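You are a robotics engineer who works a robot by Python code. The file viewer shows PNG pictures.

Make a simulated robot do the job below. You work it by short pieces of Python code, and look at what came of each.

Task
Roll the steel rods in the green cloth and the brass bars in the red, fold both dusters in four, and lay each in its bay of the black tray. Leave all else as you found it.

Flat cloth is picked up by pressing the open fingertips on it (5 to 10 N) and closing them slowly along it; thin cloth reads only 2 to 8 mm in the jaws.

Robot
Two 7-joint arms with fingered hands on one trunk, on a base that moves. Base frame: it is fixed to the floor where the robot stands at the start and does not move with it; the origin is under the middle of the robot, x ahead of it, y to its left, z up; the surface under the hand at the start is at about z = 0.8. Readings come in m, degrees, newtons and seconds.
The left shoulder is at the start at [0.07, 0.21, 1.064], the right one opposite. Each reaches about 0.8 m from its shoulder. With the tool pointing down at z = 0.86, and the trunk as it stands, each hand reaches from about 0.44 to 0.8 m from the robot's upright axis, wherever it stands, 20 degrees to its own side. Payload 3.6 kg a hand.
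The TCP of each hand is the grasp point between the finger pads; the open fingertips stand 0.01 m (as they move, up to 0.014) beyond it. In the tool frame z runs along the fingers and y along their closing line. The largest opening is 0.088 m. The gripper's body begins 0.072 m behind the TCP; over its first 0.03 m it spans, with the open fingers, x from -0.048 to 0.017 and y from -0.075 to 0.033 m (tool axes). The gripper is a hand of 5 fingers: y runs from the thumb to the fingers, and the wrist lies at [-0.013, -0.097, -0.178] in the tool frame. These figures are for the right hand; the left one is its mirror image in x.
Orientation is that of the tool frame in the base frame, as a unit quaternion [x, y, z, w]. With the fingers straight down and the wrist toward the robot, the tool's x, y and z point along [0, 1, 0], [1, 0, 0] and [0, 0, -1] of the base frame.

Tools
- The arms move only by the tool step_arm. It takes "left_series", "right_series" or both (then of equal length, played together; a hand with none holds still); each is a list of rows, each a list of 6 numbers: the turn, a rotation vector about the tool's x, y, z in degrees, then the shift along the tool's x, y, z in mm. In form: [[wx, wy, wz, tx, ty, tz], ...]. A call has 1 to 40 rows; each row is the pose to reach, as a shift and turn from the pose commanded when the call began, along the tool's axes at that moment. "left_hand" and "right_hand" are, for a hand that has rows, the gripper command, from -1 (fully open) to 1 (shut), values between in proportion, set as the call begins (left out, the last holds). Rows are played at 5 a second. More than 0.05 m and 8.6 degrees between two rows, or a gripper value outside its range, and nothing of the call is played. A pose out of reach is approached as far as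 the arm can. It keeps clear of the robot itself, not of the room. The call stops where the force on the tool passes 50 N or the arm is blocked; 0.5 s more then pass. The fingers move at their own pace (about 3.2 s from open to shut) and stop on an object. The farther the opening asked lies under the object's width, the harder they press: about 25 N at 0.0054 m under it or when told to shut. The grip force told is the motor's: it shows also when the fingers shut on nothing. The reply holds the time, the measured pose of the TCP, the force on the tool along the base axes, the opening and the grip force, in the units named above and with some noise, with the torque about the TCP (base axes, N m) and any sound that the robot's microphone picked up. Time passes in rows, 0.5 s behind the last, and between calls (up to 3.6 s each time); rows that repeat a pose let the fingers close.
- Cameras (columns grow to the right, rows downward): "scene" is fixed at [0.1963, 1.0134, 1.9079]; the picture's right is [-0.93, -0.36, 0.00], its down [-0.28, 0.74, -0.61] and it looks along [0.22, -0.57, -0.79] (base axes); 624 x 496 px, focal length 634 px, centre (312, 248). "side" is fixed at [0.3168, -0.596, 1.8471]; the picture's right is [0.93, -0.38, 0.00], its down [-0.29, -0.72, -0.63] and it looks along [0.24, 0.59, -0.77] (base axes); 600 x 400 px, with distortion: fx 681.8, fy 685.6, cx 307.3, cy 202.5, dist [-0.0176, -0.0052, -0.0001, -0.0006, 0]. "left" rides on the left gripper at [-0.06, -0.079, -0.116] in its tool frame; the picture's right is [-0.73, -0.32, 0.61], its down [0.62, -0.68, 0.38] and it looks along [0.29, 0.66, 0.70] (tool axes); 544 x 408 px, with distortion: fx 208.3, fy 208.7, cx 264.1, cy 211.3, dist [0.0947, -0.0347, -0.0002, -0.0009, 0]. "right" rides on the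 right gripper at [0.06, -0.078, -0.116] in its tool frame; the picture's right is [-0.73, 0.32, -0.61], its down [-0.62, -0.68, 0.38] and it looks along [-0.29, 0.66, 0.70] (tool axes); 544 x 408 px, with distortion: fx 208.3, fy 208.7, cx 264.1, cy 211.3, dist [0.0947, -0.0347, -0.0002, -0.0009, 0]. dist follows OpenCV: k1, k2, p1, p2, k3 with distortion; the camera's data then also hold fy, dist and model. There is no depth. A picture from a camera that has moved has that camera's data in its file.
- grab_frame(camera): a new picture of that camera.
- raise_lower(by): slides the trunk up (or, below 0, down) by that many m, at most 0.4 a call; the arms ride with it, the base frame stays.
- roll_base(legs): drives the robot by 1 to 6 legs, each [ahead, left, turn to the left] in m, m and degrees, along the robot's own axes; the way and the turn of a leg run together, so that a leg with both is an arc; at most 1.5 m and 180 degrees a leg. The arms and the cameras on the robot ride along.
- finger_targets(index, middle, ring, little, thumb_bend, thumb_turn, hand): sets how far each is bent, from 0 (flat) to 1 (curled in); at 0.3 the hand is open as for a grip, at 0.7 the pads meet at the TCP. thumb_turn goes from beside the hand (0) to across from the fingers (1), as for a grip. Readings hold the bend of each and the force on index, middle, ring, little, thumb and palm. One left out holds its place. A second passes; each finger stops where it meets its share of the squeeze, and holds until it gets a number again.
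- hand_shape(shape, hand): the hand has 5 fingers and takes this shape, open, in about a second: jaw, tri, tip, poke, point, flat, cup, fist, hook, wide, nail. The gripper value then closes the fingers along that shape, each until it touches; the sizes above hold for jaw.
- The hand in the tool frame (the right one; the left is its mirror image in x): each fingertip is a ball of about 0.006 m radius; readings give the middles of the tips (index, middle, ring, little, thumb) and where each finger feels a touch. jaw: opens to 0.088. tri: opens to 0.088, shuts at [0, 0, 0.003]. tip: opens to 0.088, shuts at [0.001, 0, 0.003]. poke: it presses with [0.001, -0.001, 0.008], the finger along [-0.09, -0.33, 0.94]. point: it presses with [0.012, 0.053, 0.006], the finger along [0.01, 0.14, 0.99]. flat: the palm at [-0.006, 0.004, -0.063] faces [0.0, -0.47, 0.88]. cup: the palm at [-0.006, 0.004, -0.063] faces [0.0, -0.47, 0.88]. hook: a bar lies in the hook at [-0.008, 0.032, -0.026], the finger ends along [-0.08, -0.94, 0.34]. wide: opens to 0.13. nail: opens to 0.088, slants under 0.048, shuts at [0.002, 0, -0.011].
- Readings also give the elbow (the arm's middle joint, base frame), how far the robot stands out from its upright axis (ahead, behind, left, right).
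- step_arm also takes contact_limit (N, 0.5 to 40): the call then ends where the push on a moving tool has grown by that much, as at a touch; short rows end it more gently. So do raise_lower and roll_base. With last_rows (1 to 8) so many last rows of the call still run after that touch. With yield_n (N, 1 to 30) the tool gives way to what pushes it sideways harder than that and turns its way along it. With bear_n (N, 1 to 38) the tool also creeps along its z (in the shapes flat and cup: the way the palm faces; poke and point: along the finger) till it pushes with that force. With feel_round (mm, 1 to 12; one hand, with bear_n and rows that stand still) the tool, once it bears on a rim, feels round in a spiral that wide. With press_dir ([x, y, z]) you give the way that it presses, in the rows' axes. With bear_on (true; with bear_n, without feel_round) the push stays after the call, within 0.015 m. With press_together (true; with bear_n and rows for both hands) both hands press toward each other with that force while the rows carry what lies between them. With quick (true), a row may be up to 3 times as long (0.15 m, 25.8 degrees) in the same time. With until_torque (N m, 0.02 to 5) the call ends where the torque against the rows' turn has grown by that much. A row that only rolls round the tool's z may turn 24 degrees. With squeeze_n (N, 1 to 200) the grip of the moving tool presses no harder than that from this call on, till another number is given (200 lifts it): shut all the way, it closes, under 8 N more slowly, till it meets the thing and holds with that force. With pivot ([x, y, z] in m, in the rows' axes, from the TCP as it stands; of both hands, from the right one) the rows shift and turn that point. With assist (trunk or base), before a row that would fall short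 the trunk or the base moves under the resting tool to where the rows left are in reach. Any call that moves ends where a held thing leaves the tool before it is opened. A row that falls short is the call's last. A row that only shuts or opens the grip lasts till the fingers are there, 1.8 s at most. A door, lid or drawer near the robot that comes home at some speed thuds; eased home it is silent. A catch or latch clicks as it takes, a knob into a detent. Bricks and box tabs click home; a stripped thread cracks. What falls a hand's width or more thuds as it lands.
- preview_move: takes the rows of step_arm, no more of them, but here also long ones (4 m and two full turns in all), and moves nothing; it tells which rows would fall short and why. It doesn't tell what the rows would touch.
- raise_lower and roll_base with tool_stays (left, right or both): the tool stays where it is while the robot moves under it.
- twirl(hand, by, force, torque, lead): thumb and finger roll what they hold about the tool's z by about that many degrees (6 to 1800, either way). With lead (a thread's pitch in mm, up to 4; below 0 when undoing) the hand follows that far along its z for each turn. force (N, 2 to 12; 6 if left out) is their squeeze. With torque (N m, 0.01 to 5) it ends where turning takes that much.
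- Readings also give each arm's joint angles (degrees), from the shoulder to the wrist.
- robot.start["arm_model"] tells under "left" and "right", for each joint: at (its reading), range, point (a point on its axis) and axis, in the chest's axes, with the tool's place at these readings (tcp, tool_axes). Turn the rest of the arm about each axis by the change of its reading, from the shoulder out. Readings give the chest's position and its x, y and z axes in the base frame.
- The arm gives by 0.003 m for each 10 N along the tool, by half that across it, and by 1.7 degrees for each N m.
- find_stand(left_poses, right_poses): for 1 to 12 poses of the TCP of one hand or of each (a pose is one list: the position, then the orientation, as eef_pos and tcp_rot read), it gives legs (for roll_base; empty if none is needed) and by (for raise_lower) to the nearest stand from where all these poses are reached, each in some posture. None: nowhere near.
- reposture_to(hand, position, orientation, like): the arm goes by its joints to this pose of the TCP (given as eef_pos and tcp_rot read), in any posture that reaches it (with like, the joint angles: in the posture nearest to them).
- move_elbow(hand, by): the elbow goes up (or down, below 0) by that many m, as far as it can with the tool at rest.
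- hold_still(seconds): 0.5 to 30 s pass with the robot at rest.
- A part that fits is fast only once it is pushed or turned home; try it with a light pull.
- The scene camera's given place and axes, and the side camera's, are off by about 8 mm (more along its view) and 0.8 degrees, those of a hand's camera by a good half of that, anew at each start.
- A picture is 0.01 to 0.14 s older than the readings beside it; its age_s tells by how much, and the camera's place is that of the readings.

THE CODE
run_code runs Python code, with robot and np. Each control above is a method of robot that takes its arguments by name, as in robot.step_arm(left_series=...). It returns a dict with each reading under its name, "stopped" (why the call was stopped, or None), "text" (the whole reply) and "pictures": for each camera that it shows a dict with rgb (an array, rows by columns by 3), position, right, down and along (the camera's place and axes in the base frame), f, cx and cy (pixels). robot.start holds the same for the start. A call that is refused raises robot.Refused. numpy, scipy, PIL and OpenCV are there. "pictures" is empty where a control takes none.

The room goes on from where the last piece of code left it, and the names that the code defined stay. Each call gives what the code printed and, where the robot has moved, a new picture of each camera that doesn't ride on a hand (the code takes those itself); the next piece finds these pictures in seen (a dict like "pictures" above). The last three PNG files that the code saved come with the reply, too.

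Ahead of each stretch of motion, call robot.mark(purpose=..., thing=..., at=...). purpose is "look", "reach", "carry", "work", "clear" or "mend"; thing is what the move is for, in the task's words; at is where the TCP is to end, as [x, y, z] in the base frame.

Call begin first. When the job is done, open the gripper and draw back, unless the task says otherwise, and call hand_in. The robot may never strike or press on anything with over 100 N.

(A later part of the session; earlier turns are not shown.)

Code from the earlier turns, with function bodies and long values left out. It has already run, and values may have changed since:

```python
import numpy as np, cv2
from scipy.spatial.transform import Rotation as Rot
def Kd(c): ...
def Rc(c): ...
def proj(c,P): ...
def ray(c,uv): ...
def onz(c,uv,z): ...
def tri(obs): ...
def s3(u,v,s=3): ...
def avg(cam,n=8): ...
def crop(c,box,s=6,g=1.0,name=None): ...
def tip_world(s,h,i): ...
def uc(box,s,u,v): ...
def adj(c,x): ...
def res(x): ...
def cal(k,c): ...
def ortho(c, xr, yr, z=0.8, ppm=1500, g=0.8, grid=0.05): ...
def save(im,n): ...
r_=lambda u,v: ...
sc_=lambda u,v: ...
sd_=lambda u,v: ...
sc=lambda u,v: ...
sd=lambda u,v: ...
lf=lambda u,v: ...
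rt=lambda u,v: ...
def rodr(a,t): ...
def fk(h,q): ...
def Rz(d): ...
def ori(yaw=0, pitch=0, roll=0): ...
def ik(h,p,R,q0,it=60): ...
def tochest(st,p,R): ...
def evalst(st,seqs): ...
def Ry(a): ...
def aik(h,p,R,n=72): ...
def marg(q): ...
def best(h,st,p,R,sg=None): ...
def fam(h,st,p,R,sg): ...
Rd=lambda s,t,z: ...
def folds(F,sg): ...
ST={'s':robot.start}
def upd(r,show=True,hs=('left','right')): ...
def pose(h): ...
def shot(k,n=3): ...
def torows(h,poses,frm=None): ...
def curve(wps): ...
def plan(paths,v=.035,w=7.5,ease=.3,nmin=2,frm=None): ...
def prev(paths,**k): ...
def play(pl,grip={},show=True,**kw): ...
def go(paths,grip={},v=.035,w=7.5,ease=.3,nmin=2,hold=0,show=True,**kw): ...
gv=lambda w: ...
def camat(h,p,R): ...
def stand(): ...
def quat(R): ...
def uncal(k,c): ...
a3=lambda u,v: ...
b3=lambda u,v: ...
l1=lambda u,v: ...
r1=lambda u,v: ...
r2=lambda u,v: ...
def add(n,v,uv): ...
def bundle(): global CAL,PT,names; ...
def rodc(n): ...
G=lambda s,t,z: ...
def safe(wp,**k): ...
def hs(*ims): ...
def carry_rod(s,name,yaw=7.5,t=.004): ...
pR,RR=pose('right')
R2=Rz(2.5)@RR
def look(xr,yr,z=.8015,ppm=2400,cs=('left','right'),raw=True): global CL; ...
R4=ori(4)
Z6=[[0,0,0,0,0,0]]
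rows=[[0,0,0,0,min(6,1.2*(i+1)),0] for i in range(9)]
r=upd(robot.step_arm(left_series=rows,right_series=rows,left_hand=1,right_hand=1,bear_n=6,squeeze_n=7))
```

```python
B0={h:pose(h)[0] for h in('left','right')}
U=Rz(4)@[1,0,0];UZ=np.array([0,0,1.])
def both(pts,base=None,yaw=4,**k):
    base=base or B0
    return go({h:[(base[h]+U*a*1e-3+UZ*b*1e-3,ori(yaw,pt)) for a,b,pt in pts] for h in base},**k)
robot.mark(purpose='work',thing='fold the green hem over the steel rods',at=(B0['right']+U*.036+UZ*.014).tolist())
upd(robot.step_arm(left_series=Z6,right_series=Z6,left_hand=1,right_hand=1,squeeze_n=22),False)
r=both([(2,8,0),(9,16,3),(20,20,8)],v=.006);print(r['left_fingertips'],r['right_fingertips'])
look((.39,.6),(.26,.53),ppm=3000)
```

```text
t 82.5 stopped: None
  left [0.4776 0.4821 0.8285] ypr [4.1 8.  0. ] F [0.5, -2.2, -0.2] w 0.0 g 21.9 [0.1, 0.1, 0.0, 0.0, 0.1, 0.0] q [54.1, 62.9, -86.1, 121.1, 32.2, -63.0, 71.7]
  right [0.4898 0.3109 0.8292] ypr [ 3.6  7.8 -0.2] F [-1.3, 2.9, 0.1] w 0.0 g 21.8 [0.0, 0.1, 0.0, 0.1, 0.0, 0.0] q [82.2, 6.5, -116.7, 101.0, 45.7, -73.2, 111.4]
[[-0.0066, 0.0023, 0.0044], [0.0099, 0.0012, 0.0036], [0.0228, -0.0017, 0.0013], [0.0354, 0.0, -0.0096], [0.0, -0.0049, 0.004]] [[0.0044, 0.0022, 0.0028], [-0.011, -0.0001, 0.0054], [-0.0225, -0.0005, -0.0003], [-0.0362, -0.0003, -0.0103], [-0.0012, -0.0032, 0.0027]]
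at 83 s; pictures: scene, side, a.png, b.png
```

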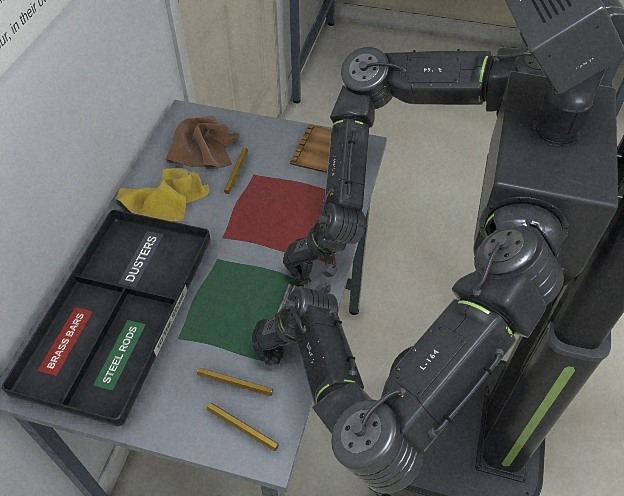

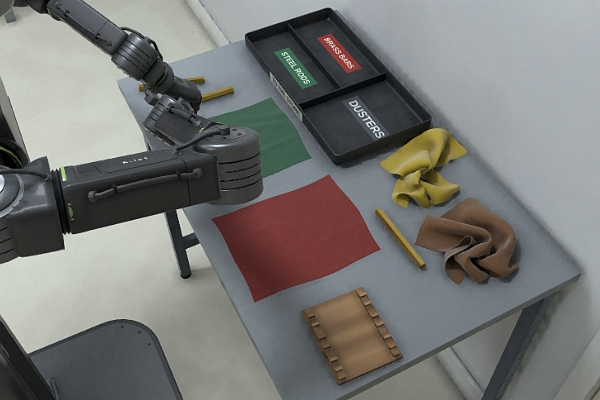

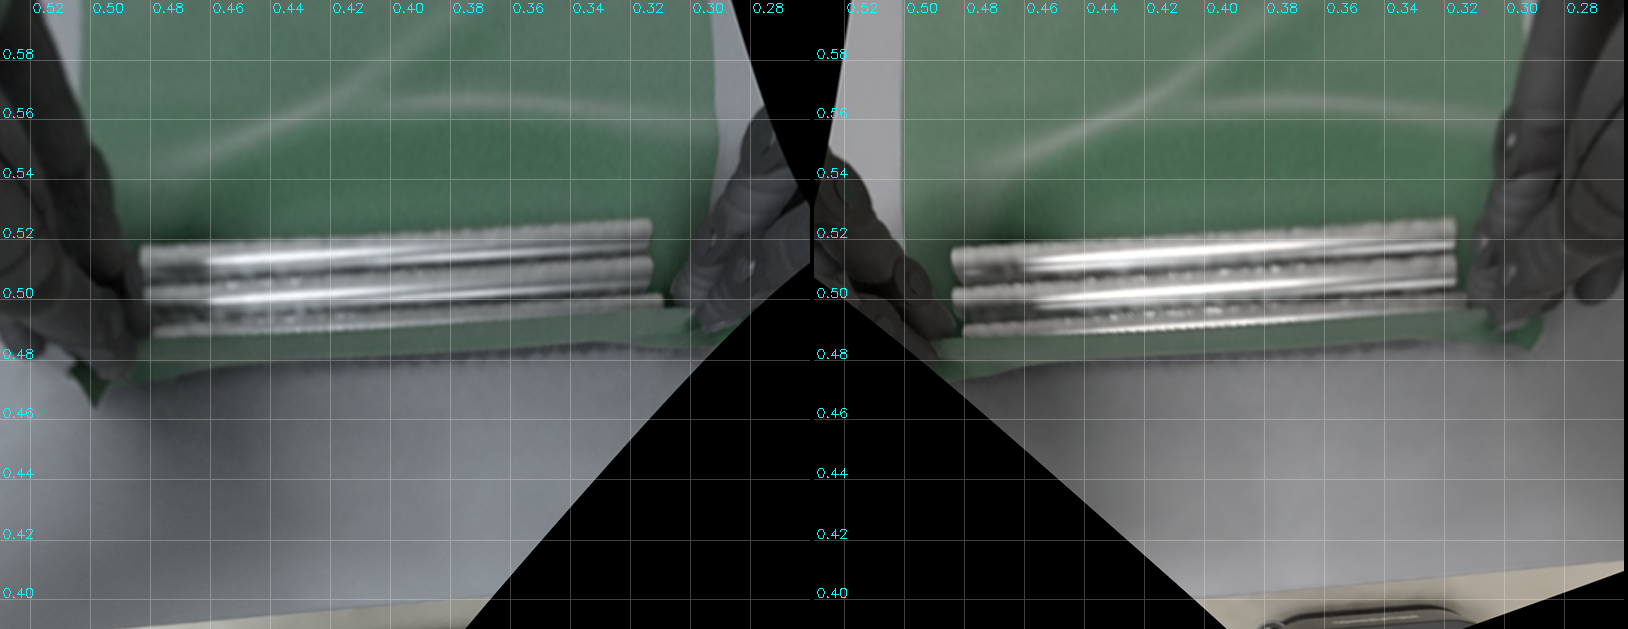

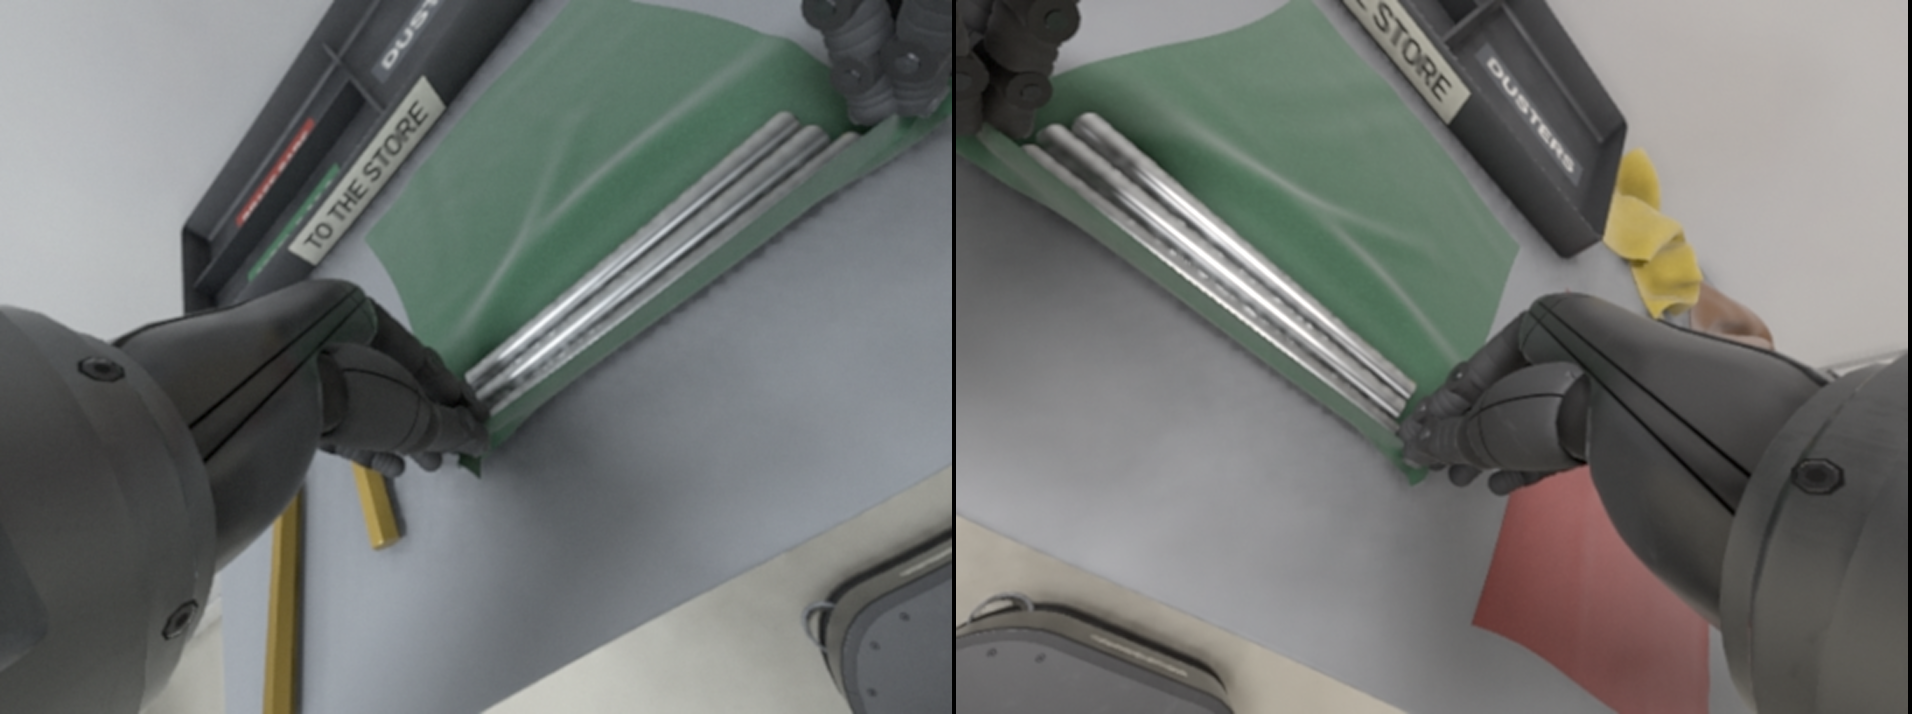

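```python
V4=Rz(4)@[0,1,0]
B0['left']=B0['left']-.001*V4;B0['right']=B0['right']+.001*V4
r=both([(32,19,17),(45,17,28)],v=.007,w=4);print(r['left_fingertips'],r['right_fingertips'])
look((.42,.63),(.26,.53),z=.807,ppm=3000)
```

```text
t 84.4 stopped: None
  left [0.5028 0.4828 0.828 ] ypr [ 3.7 28.1 -0.3] F [-0.4, -0.1, -1.1] w 0.0 g 22.1 [0.1, 0.0, 0.0, 0.0, 0.0, 0.0] q [61.6, 53.0, -84.3, 102.1, 62.3, -71.1, 52.0]
  right [0.5144 0.314  0.828 ] ypr [ 4.1 28.2  0.1] F [-0.9, -0.1, 0.6] w 0.0 g 21.9 [0.0, 0.0, 0.0, 0.0, 0.0, 0.1] q [80.6, 6.2, -110.0, 82.0, 73.6, -66.6, 82.8]
[[-0.005, 0.0028, 0.0036], [0.0099, 0.0012, 0.0036], [0.0228, -0.0017, 0.0013], [0.0354, 0.0, -0.0096], [0.0, -0.0049, 0.004]] [[0.0063, 0.0005, 0.0035], [-0.0104, -0.0016, 0.0031], [-0.0225, -0.0005, -0.0003], [-0.0362, -0.0003, -0.0103], [-0.0018, 0.0057, 0.0009]]
at 85 s; pictures: scene, side, a.png, b.png
```

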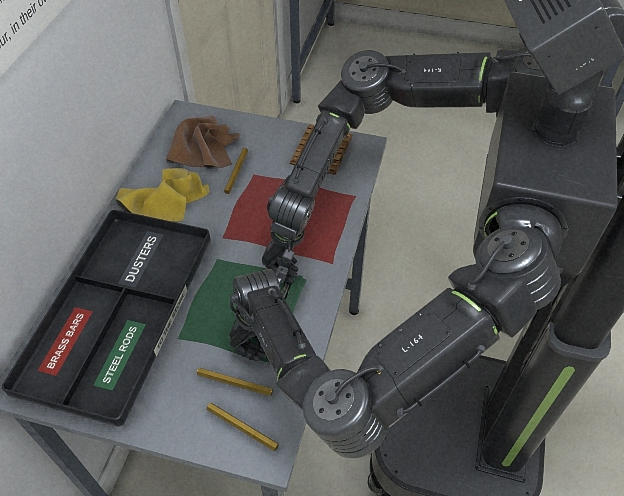

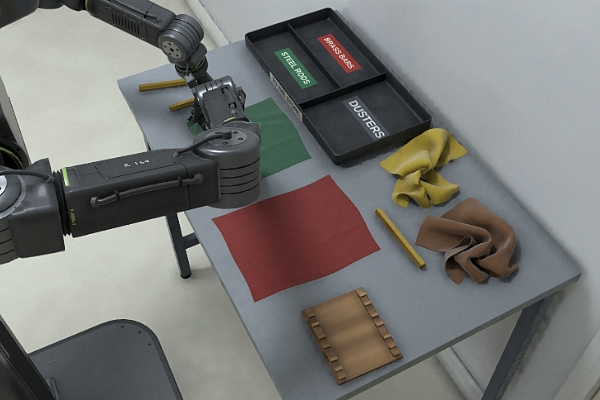

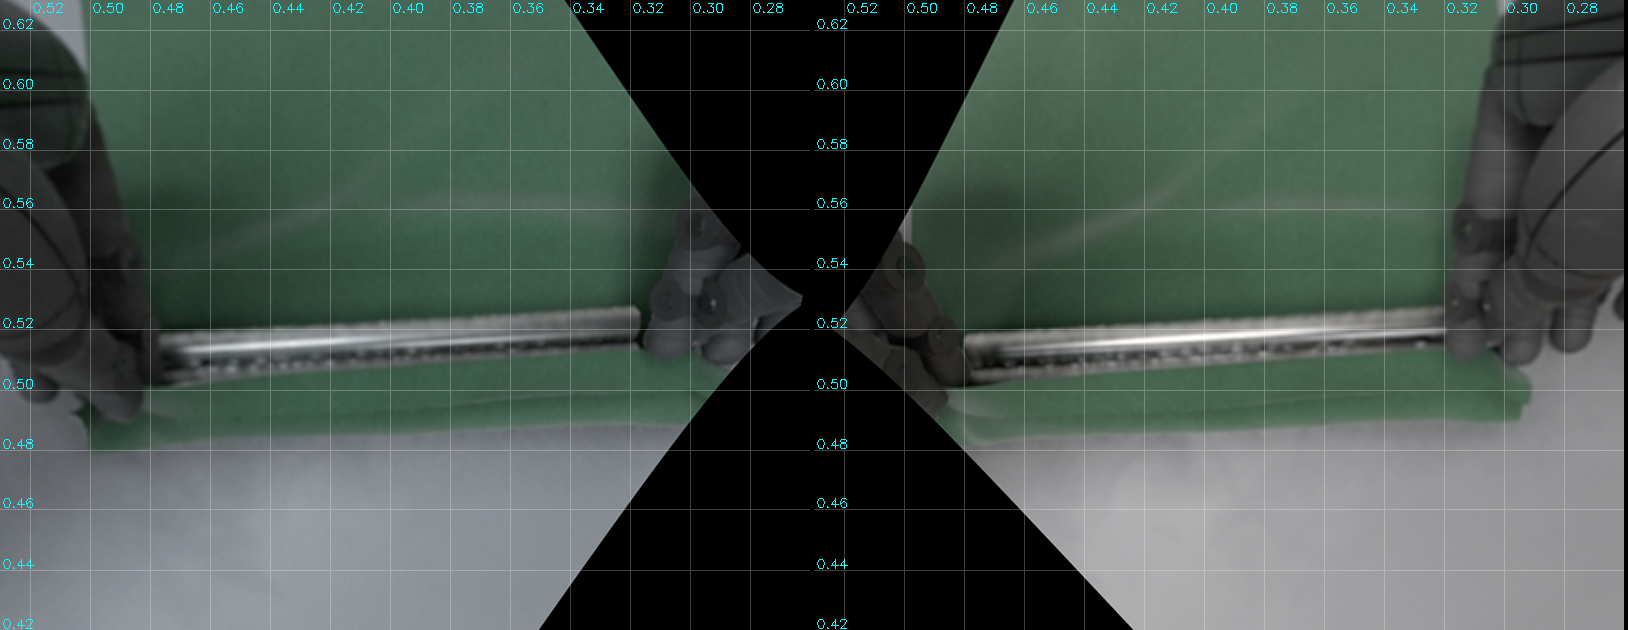

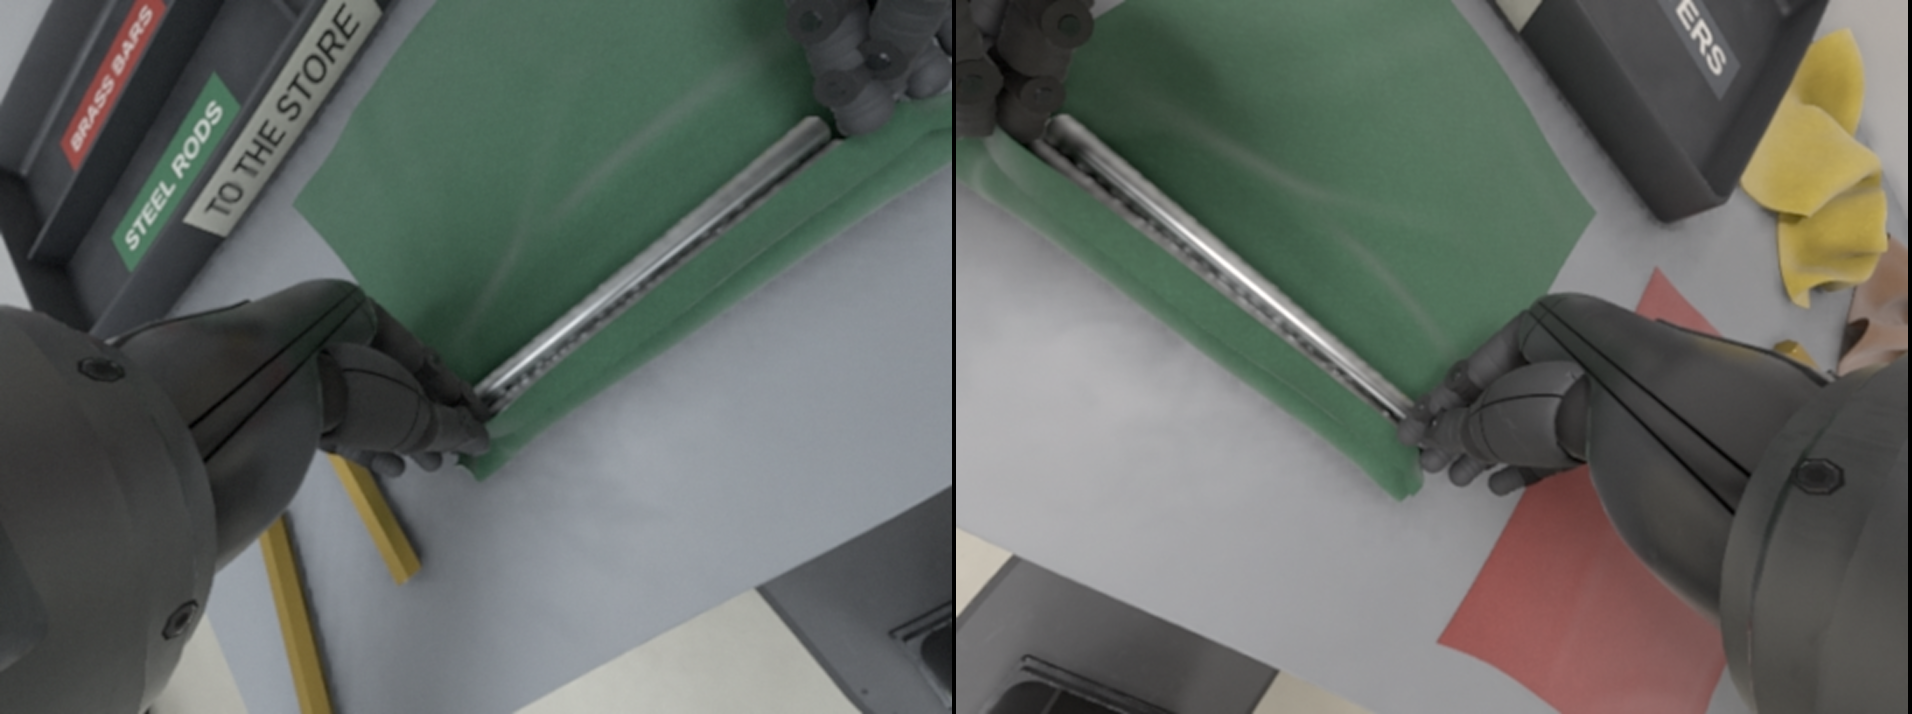

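```python
def zoom(box_c,hw=(170,125),s=2.8,g=.7,cs=('left','right'),name='b.png',n=3):
    global CL
    CL={k:shot(k,n) for k in cs};ims=[]
    for k in cs:
        m=proj(CL[k],box_c)[0];H,W=CL[k]['rgb'].shape[:2]
        x0=int(np.clip(m[0]-hw[0],0,W-2*hw[0]));y0=int(np.clip(m[1]-hw[1],0,H-2*hw[1]));ims.append(crop(CL[k],(x0,y0,x0+2*hw[0],y0+2*hw[1]),s,g));print(k,'box',x0,y0,'s',s)
    save(hs(*ims),name)
r=go({h:[(B0[h]+U*.052+UZ*.018,ori(4,16))] for h in B0},{'left':gv(.018),'right':gv(.018)},v=.004,w=4,nmin=5,ease=0,squeeze_n=10);print(r['left_fingertips'],r['right_fingertips'])
look((.42,.63),(.26,.53),z=.807,ppm=3000,raw=False);zoom([.51,.4,.81])
```

```text
t 89.1 stopped: None
  left [0.5099 0.4838 0.829 ] ypr [ 3.9 16.4  0.1] F [-0.4, -0.1, -0.3] w 0.0176 g 0.0 [0.0, 0.0, 0.1, 0.0, 0.0, 0.1] q [60.1, 56.8, -85.9, 109.5, 48.5, -64.8, 60.8]
  right [0.5215 0.3147 0.829 ] ypr [ 4.1 16.1 -0.1] F [-1.4, -0.5, -0.2] w 0.0188 g 0.0 [0.0, 0.0, 0.0, 0.0, 0.0, 0.0] q [83.0, 6.2, -114.5, 89.8, 59.2, -65.7, 97.0]
[[-0.0045, 0.0151, 0.0044], [0.0091, 0.0153, 0.0027], [0.0231, 0.0154, 0.0005], [0.0363, 0.0171, -0.01], [0.0004, -0.0166, 0.0026]] [[0.0054, 0.0147, 0.0043], [-0.0104, 0.0151, 0.0029], [-0.0221, 0.0148, -0.0003], [-0.0359, 0.0168, -0.0095], [0.0005, -0.0155, 0.0028]]
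left box 197 58 s 2.8
right box 0 60 s 2.8
at 89 s; pictures: scene, side, a.png, b.png
```

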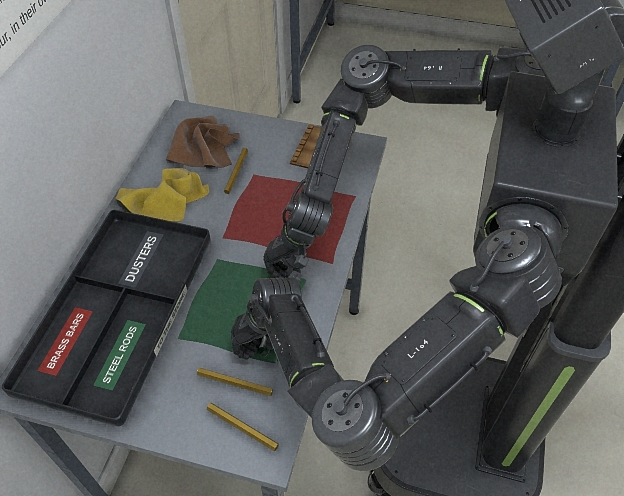

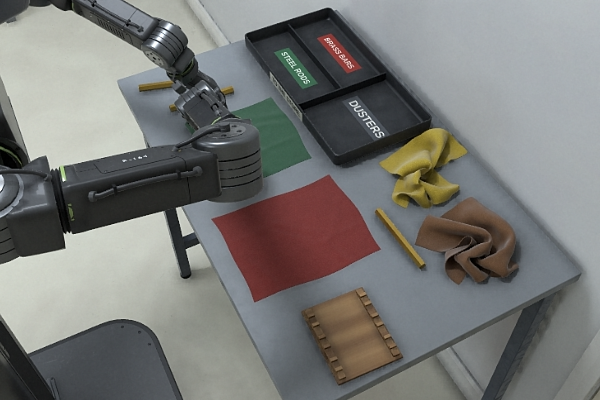

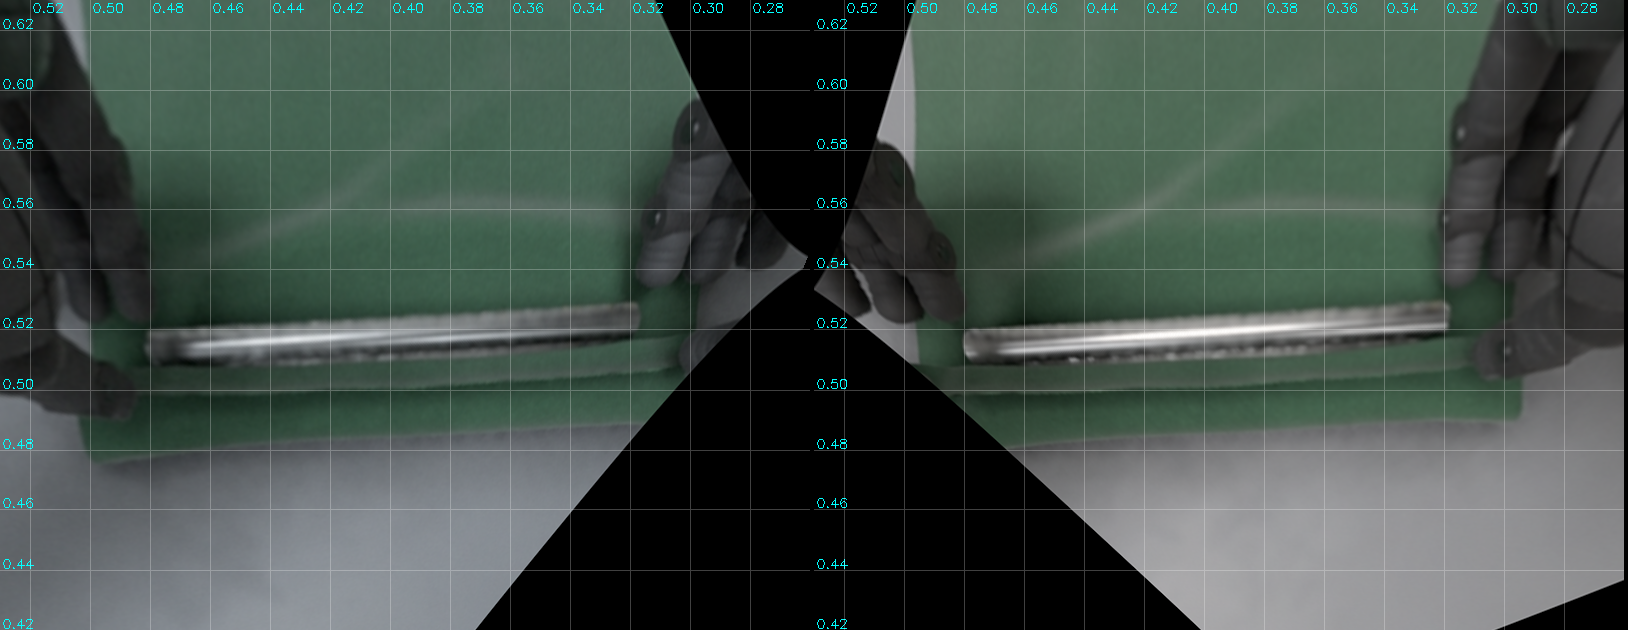

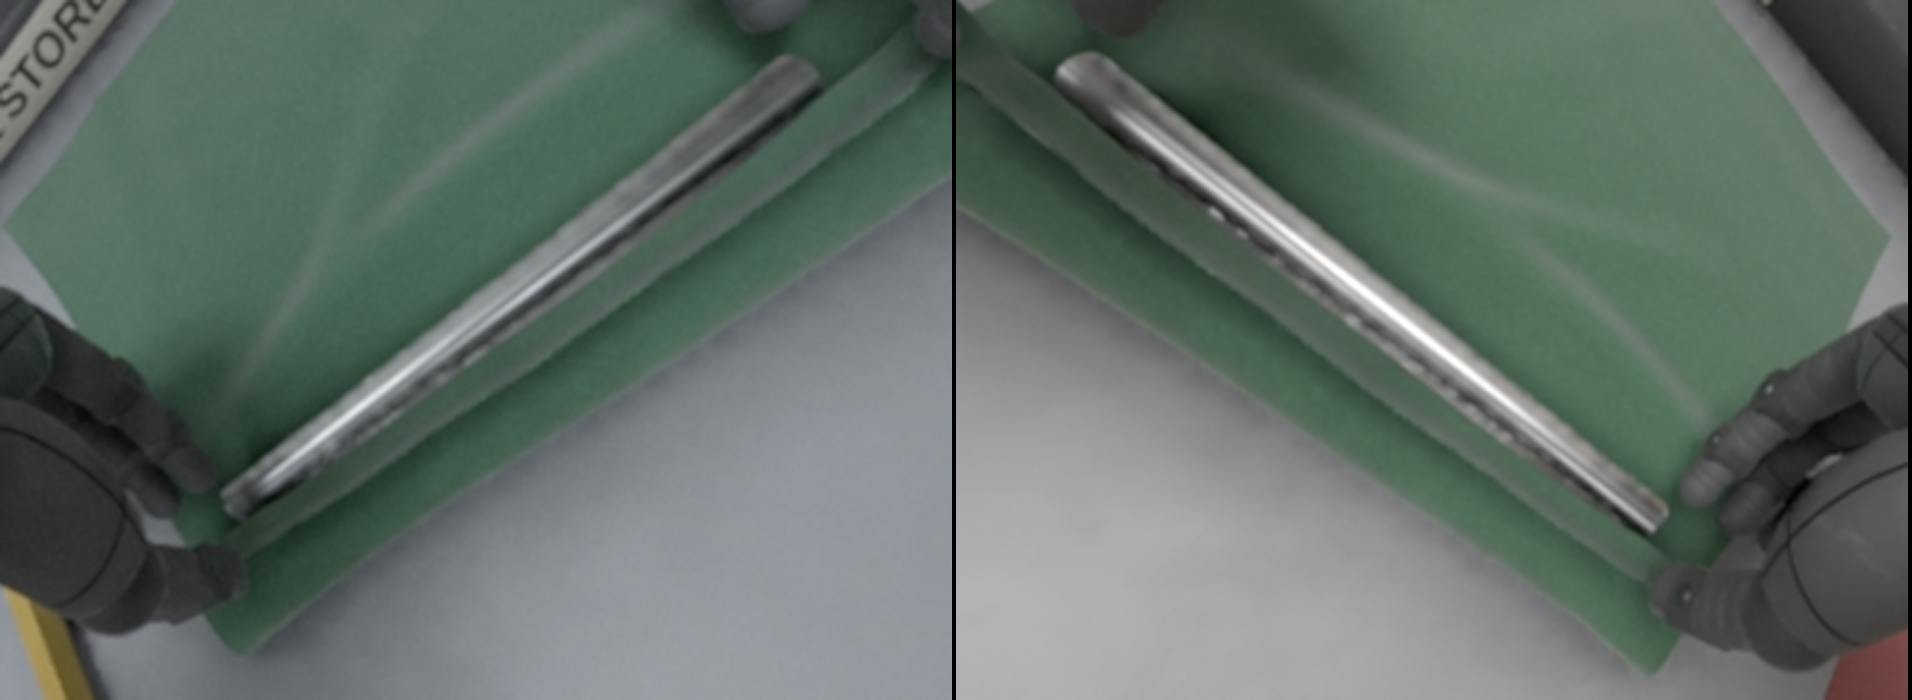

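```python
thL=np.array([.4975,.472,.8225]);thR=np.array([.507,.3245,.8225])
RL_,RR_=ori(4,0,-8),ori(4,0,8)
def tcp_for(h,i,pw,R): return np.array(pw)-R@np.array(ST['s'][h+'_fingertips'][i])
wp={'left':[(tcp_for('left',4,thL+[-.002,.004,.009],ori(4,6,-5)),ori(4,6,-5)),(tcp_for('left',4,thL,RL_),RL_)],'right':[(tcp_for('right',4,thR+[-.001,-.004,.009],ori(4,6,5)),ori(4,6,5)),(tcp_for('right',4,thR,RR_),RR_)]}
if safe(wp,v=.006,w=4):
    robot.mark(purpose='work',thing='smooth the green hem over the steel rods',at=(wp['right'][-1][0]+U*.03).tolist())
    go(wp,v=.006,w=4)
    rows=[[0,0,0,0,0,0]]*3+[[0,0,0,0,3.*(i+1),0] for i in range(8)]
    r=upd(robot.step_arm(left_series=rows,right_series=rows,bear_n=2))
    look((.42,.63),(.26,.53),z=.807,ppm=3000,raw=False);zoom([.51,.4,.81])
```

```text
t 91.0 stopped: None
  left [0.514  0.4734 0.8243] ypr [ 4.2 -0.1 -8. ] F [0.5, -0.4, 0.0] w 0.0176 g 0.1 [0.0, 0.0, 0.0, 0.1, 0.0, 0.0] q [50.1, 62.4, -83.4, 116.3, 24.4, -50.6, 77.4]
  right [0.522  0.3239 0.8249] ypr [ 4.1 -0.1  7.8] F [-0.6, -0.5, 0.3] w 0.0188 g 0.1 [0.1, 0.1, 0.0, 0.0, 0.1, 0.0] q [80.5, 8.2, -118.4, 99.4, 32.5, -67.5, 118.7]
t 93.8 stopped: None
  left [0.538  0.4745 0.8208] ypr [ 4.2 -0.2 -8. ] F [0.0, -0.2, 0.6] w 0.0174 g 0.1 [0.0, 0.0, 0.1, 0.0, 0.1, 0.0] q [51.4, 59.4, -82.9, 111.0, 27.2, -49.2, 74.5]
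  right [0.5458 0.3257 0.8211] ypr [ 4.1 -0.1  7.8] F [-1.9, 0.4, -0.7] w 0.0179 g 0.1 [0.0, 0.1, 0.0, 0.1, 0.0, 0.0] q [80.0, 7.9, -117.7, 94.2, 33.8, -63.9, 115.2]
left box 204 105 s 2.8
right box 0 107 s 2.8
at 95 s; pictures: scene, side, a.png, b.png
```

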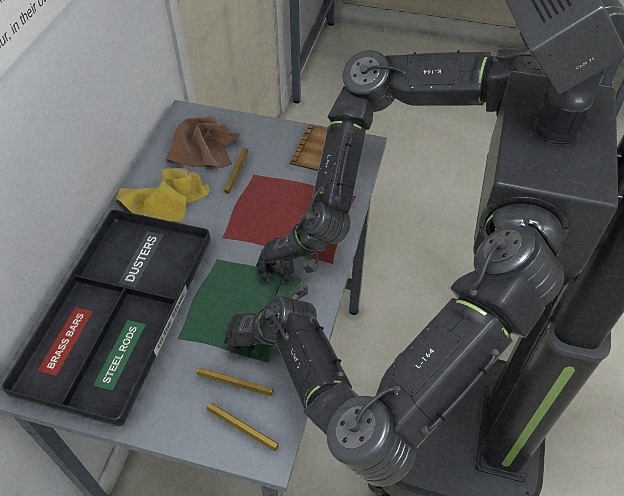

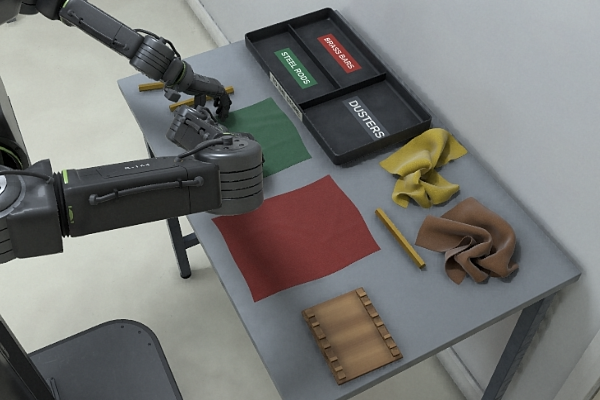

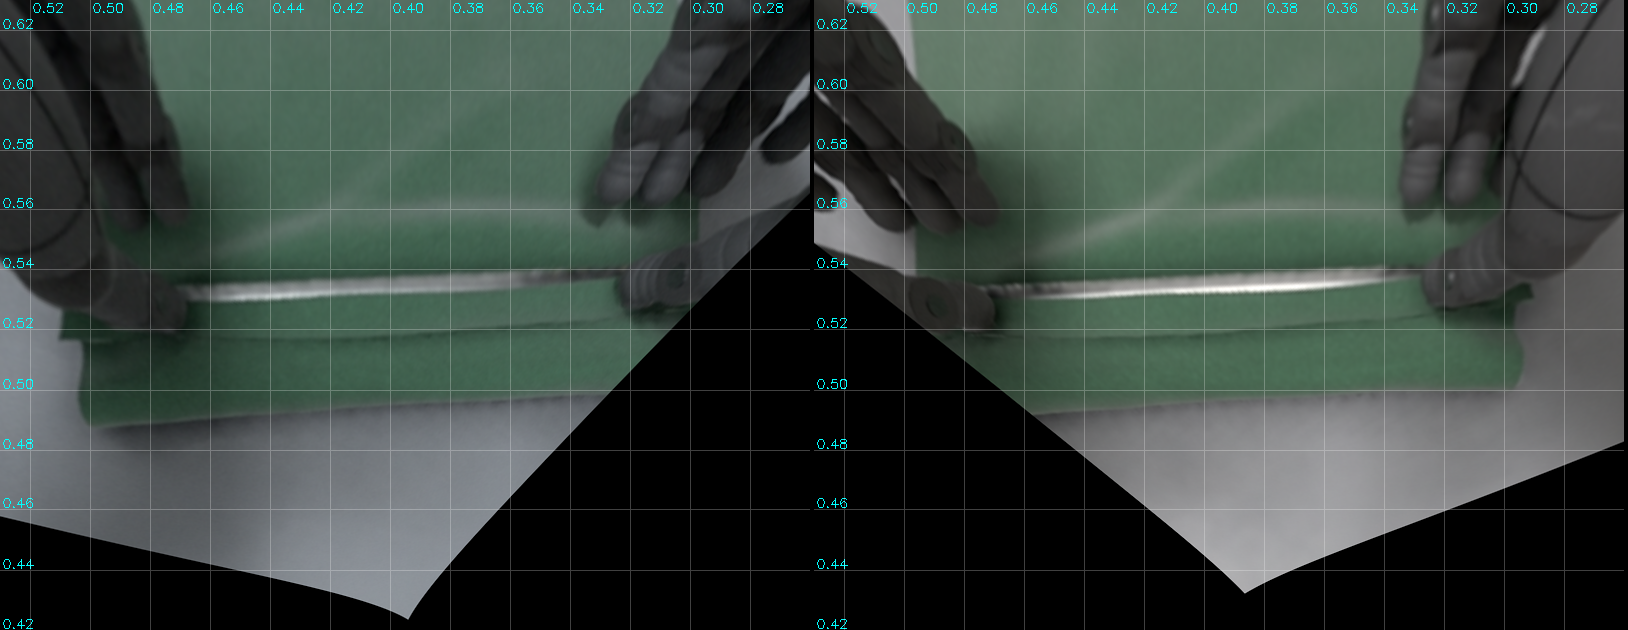

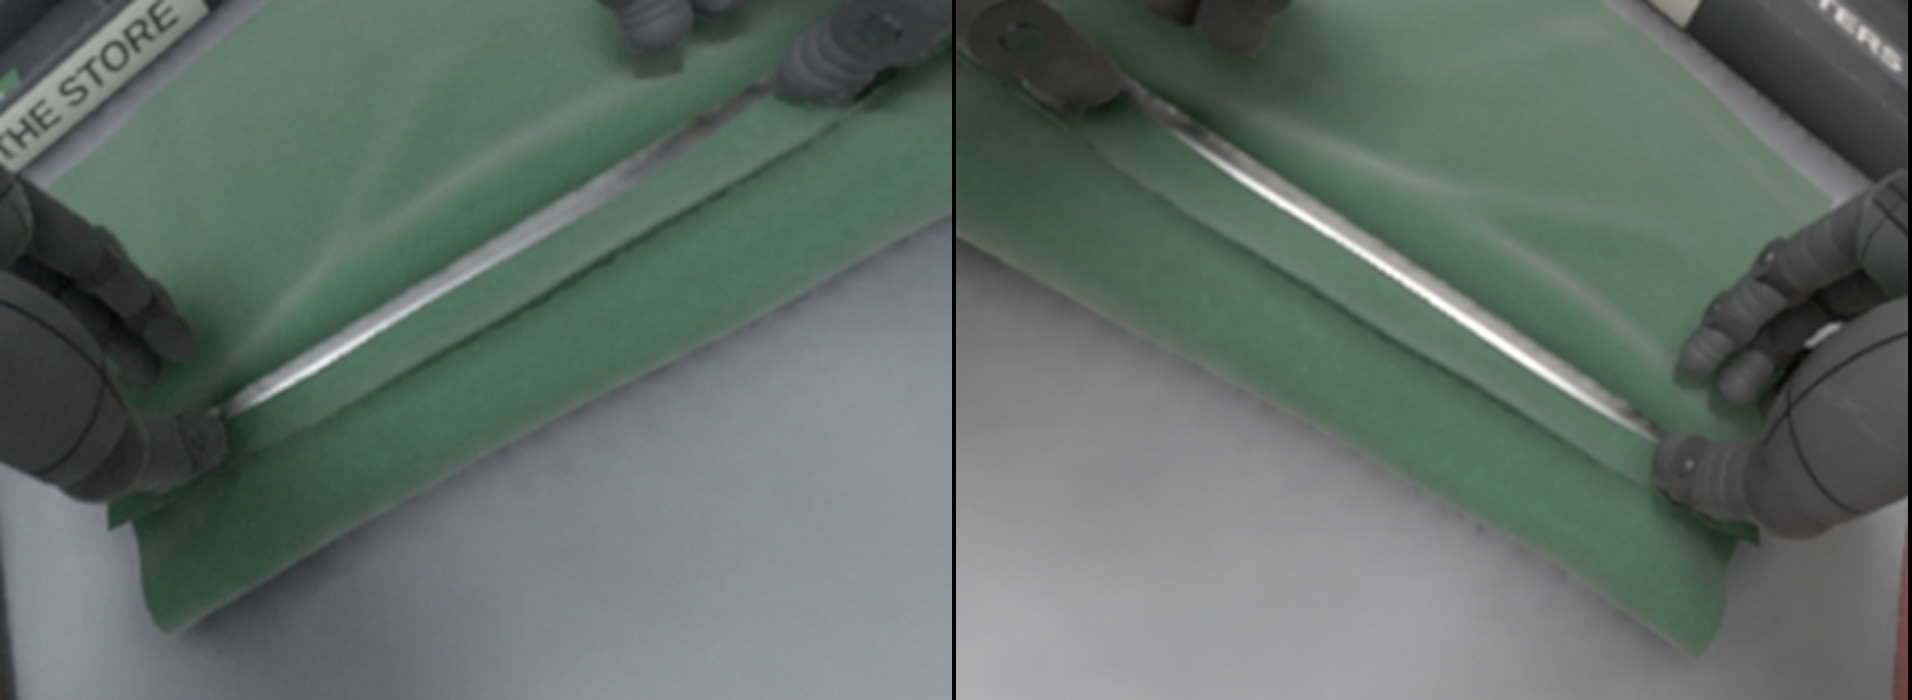

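```python
T0={h:tip_world(ST['s'],h,4) for h in B0};print(T0)
sg={'left':-1,'right':1}
path=[(6,.2,-2),(13,.6,-4),(21,-.3,-6),(28,-3,-8),(32,-6.5,-9),(34,-10,-10)]
wp={h:[(tcp_for(h,4,T0[h]+U*a*1e-3+UZ*b*1e-3,ori(4,pt,8*sg[h])),ori(4,pt,8*sg[h])) for a,b,pt in path] for h in B0}
robot.mark(purpose='work',thing='roll the steel rods in the green cloth',at=wp['right'][-1][0].tolist())
r=go(wp,v=.004,w=4,ease=.15)
look((.45,.66),(.26,.53),z=.807,ppm=3000,raw=False);zoom([.53,.4,.81])
```

```text
{'left': array([0.5223, 0.4731, 0.8176]), 'right': array([0.5303, 0.3255, 0.8184])}
t 97.7 stopped: None
  left [0.5711 0.4766 0.8133] ypr [  4.1 -10.2  -7.9] F [0.1, 0.3, 0.6] w 0.016 g 0.0 [0.1, 0.1, 0.1, 0.0, 0.0, 0.0] q [46.4, 56.8, -79.7, 106.5, 11.6, -44.0, 81.2]
  right [0.5787 0.3285 0.8138] ypr [  4.1 -10.    7.9] F [-1.5, -0.8, 0.6] w 0.0165 g 0.0 [0.1, 0.0, 0.0, 0.0, 0.1, 0.1] q [75.4, 7.6, -116.8, 89.7, 20.2, -65.6, 117.0]
left box 204 110 s 2.8
right box 0 116 s 2.8
at 98 s; pictures: scene, side, a.png, b.png
```

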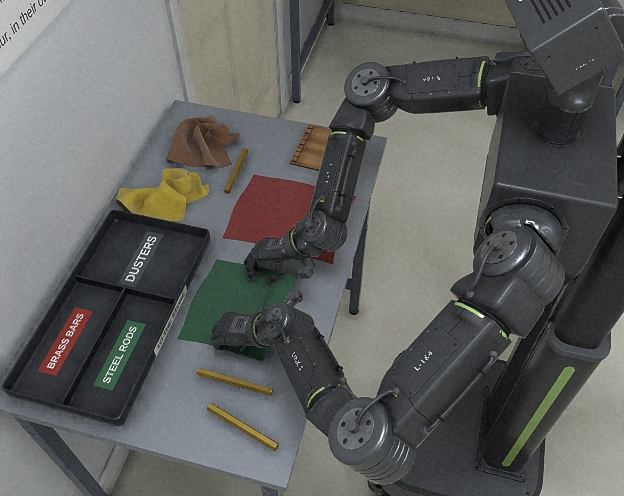

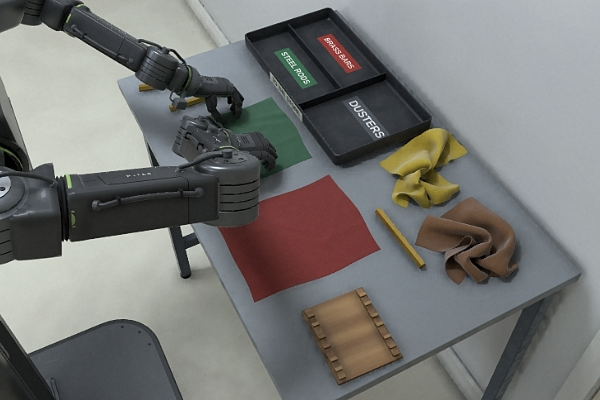

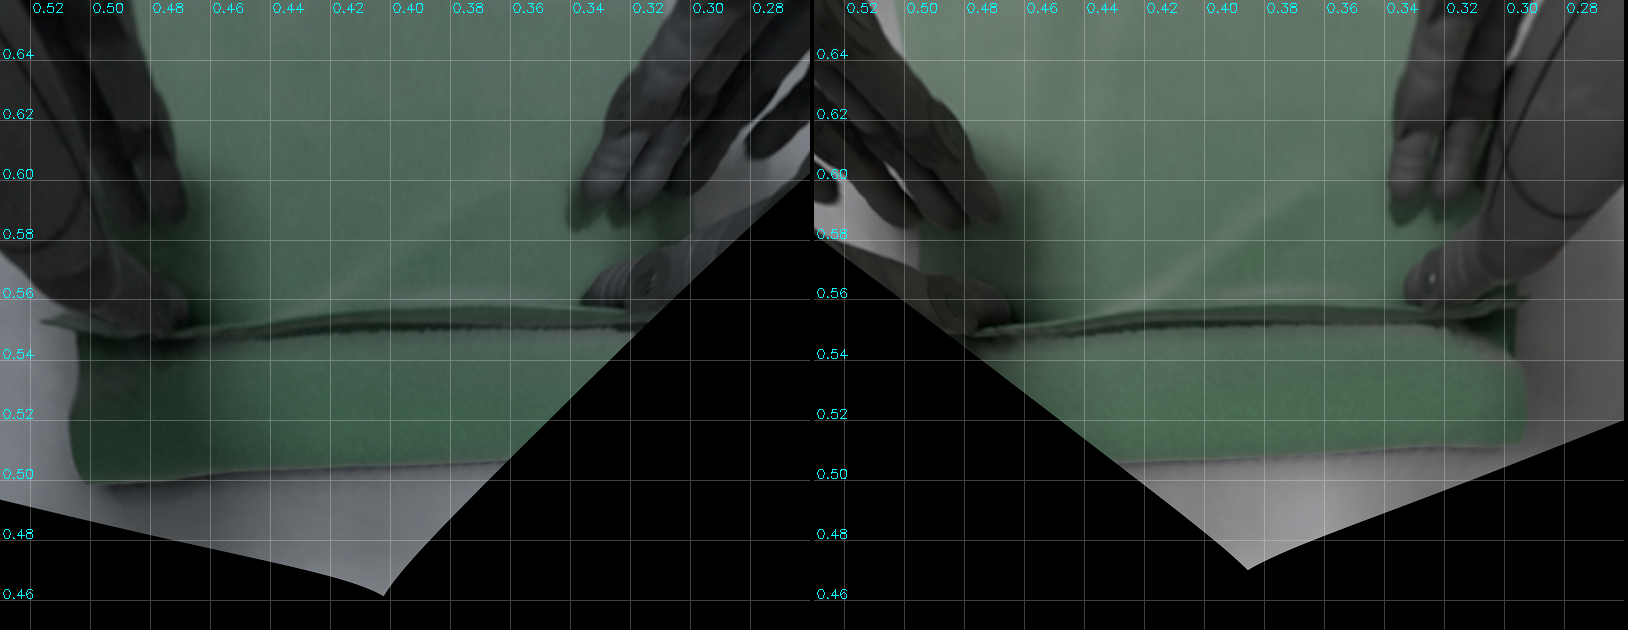

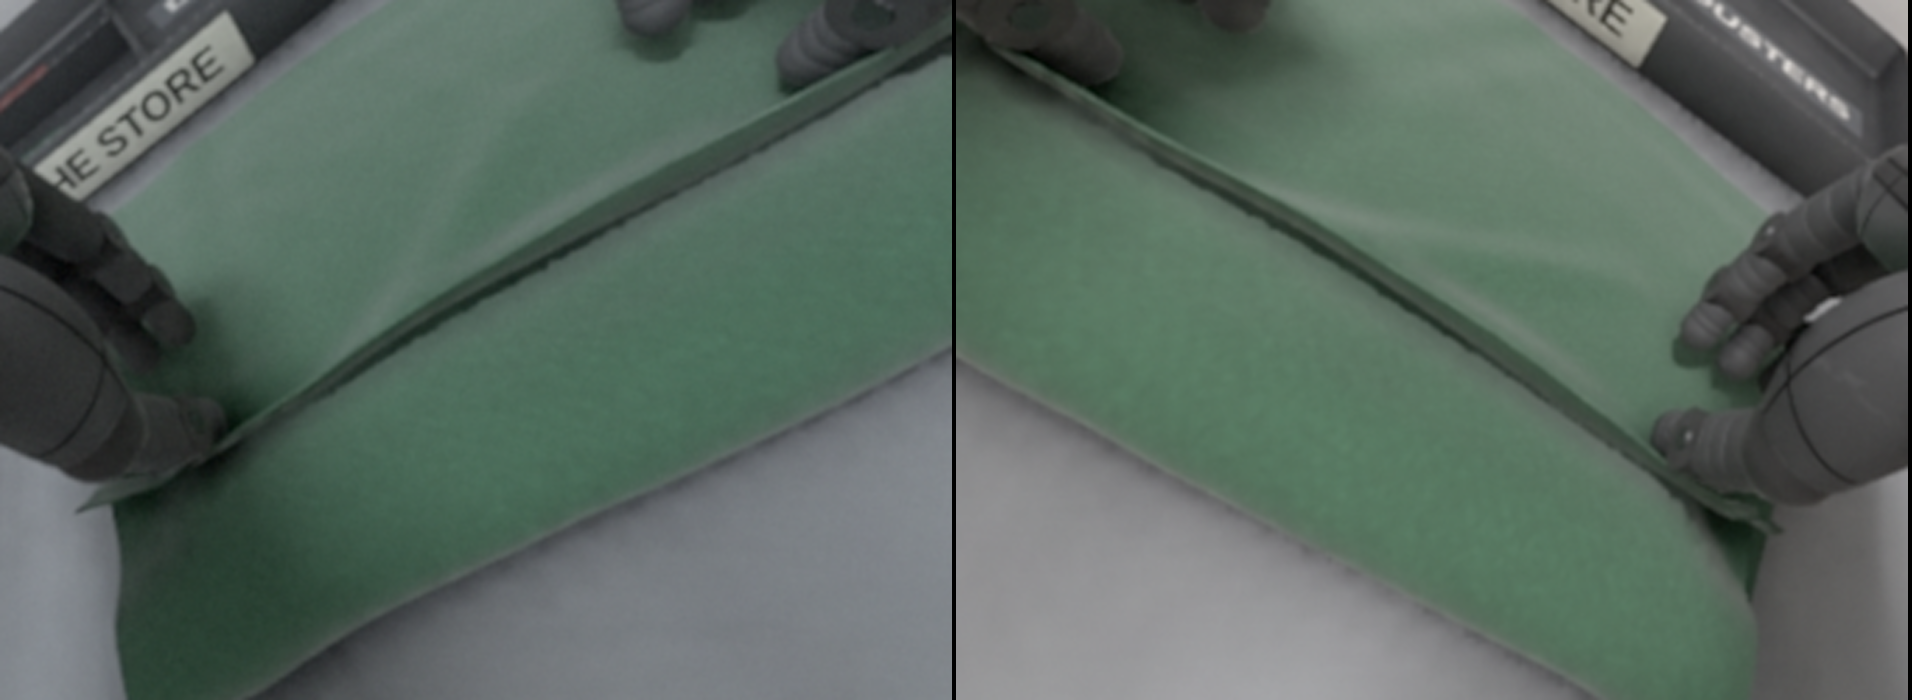

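```python
Rflat=ori(0,-28.1);print(Rflat@np.array([0,-.47,.88]))
def flat(h,al=7,yw=15,yaw=4): return Rz(yaw)@Rot.from_euler('y',al,degrees=True).as_matrix()@Rz(sg[h]*yw)@Rflat
wp={}
for h in B0:
    p,R=pose(h)
    wp[h]=[(p+U*.004+UZ*.012,R),(p+UZ*.028-U*.01,R),(G(.035,-sg[h]*.066,.845),flat(h))]
if safe(wp,v=.02):
    robot.mark(purpose='reach',thing='green roll',at=G(.035,-.066,.845).tolist())
    go(wp,v=.02)
    look((.45,.70),(.26,.53),z=.807,ppm=3000,raw=False);zoom([.53,.4,.81])
```

```text
[-0.0001  0.     -0.9976]
t 100.3 stopped: None
  left [0.4643 0.4622 0.8451] ypr [-10.2 -21.2  -2.1] F [1.2, 0.5, 0.7] w 0.016 g 0.0 [0.0, 0.0, 0.1, 0.0, 0.0, 0.1] q [31.8, 71.8, -79.2, 129.2, -20.2, -43.4, 91.2]
  right [0.4742 0.3303 0.8449] ypr [ 18.  -21.4   2.4] F [-1.0, -0.5, -0.6] w 0.0165 g 0.0 [0.1, 0.1, 0.0, 0.0, 0.0, 0.0] q [94.1, -10.4, -141.7, 112.5, 17.2, -80.8, 145.8]
left box 143 67 s 2.8
right box 45 72 s 2.8
at 100 s; pictures: scene, side, a.png, b.png
```

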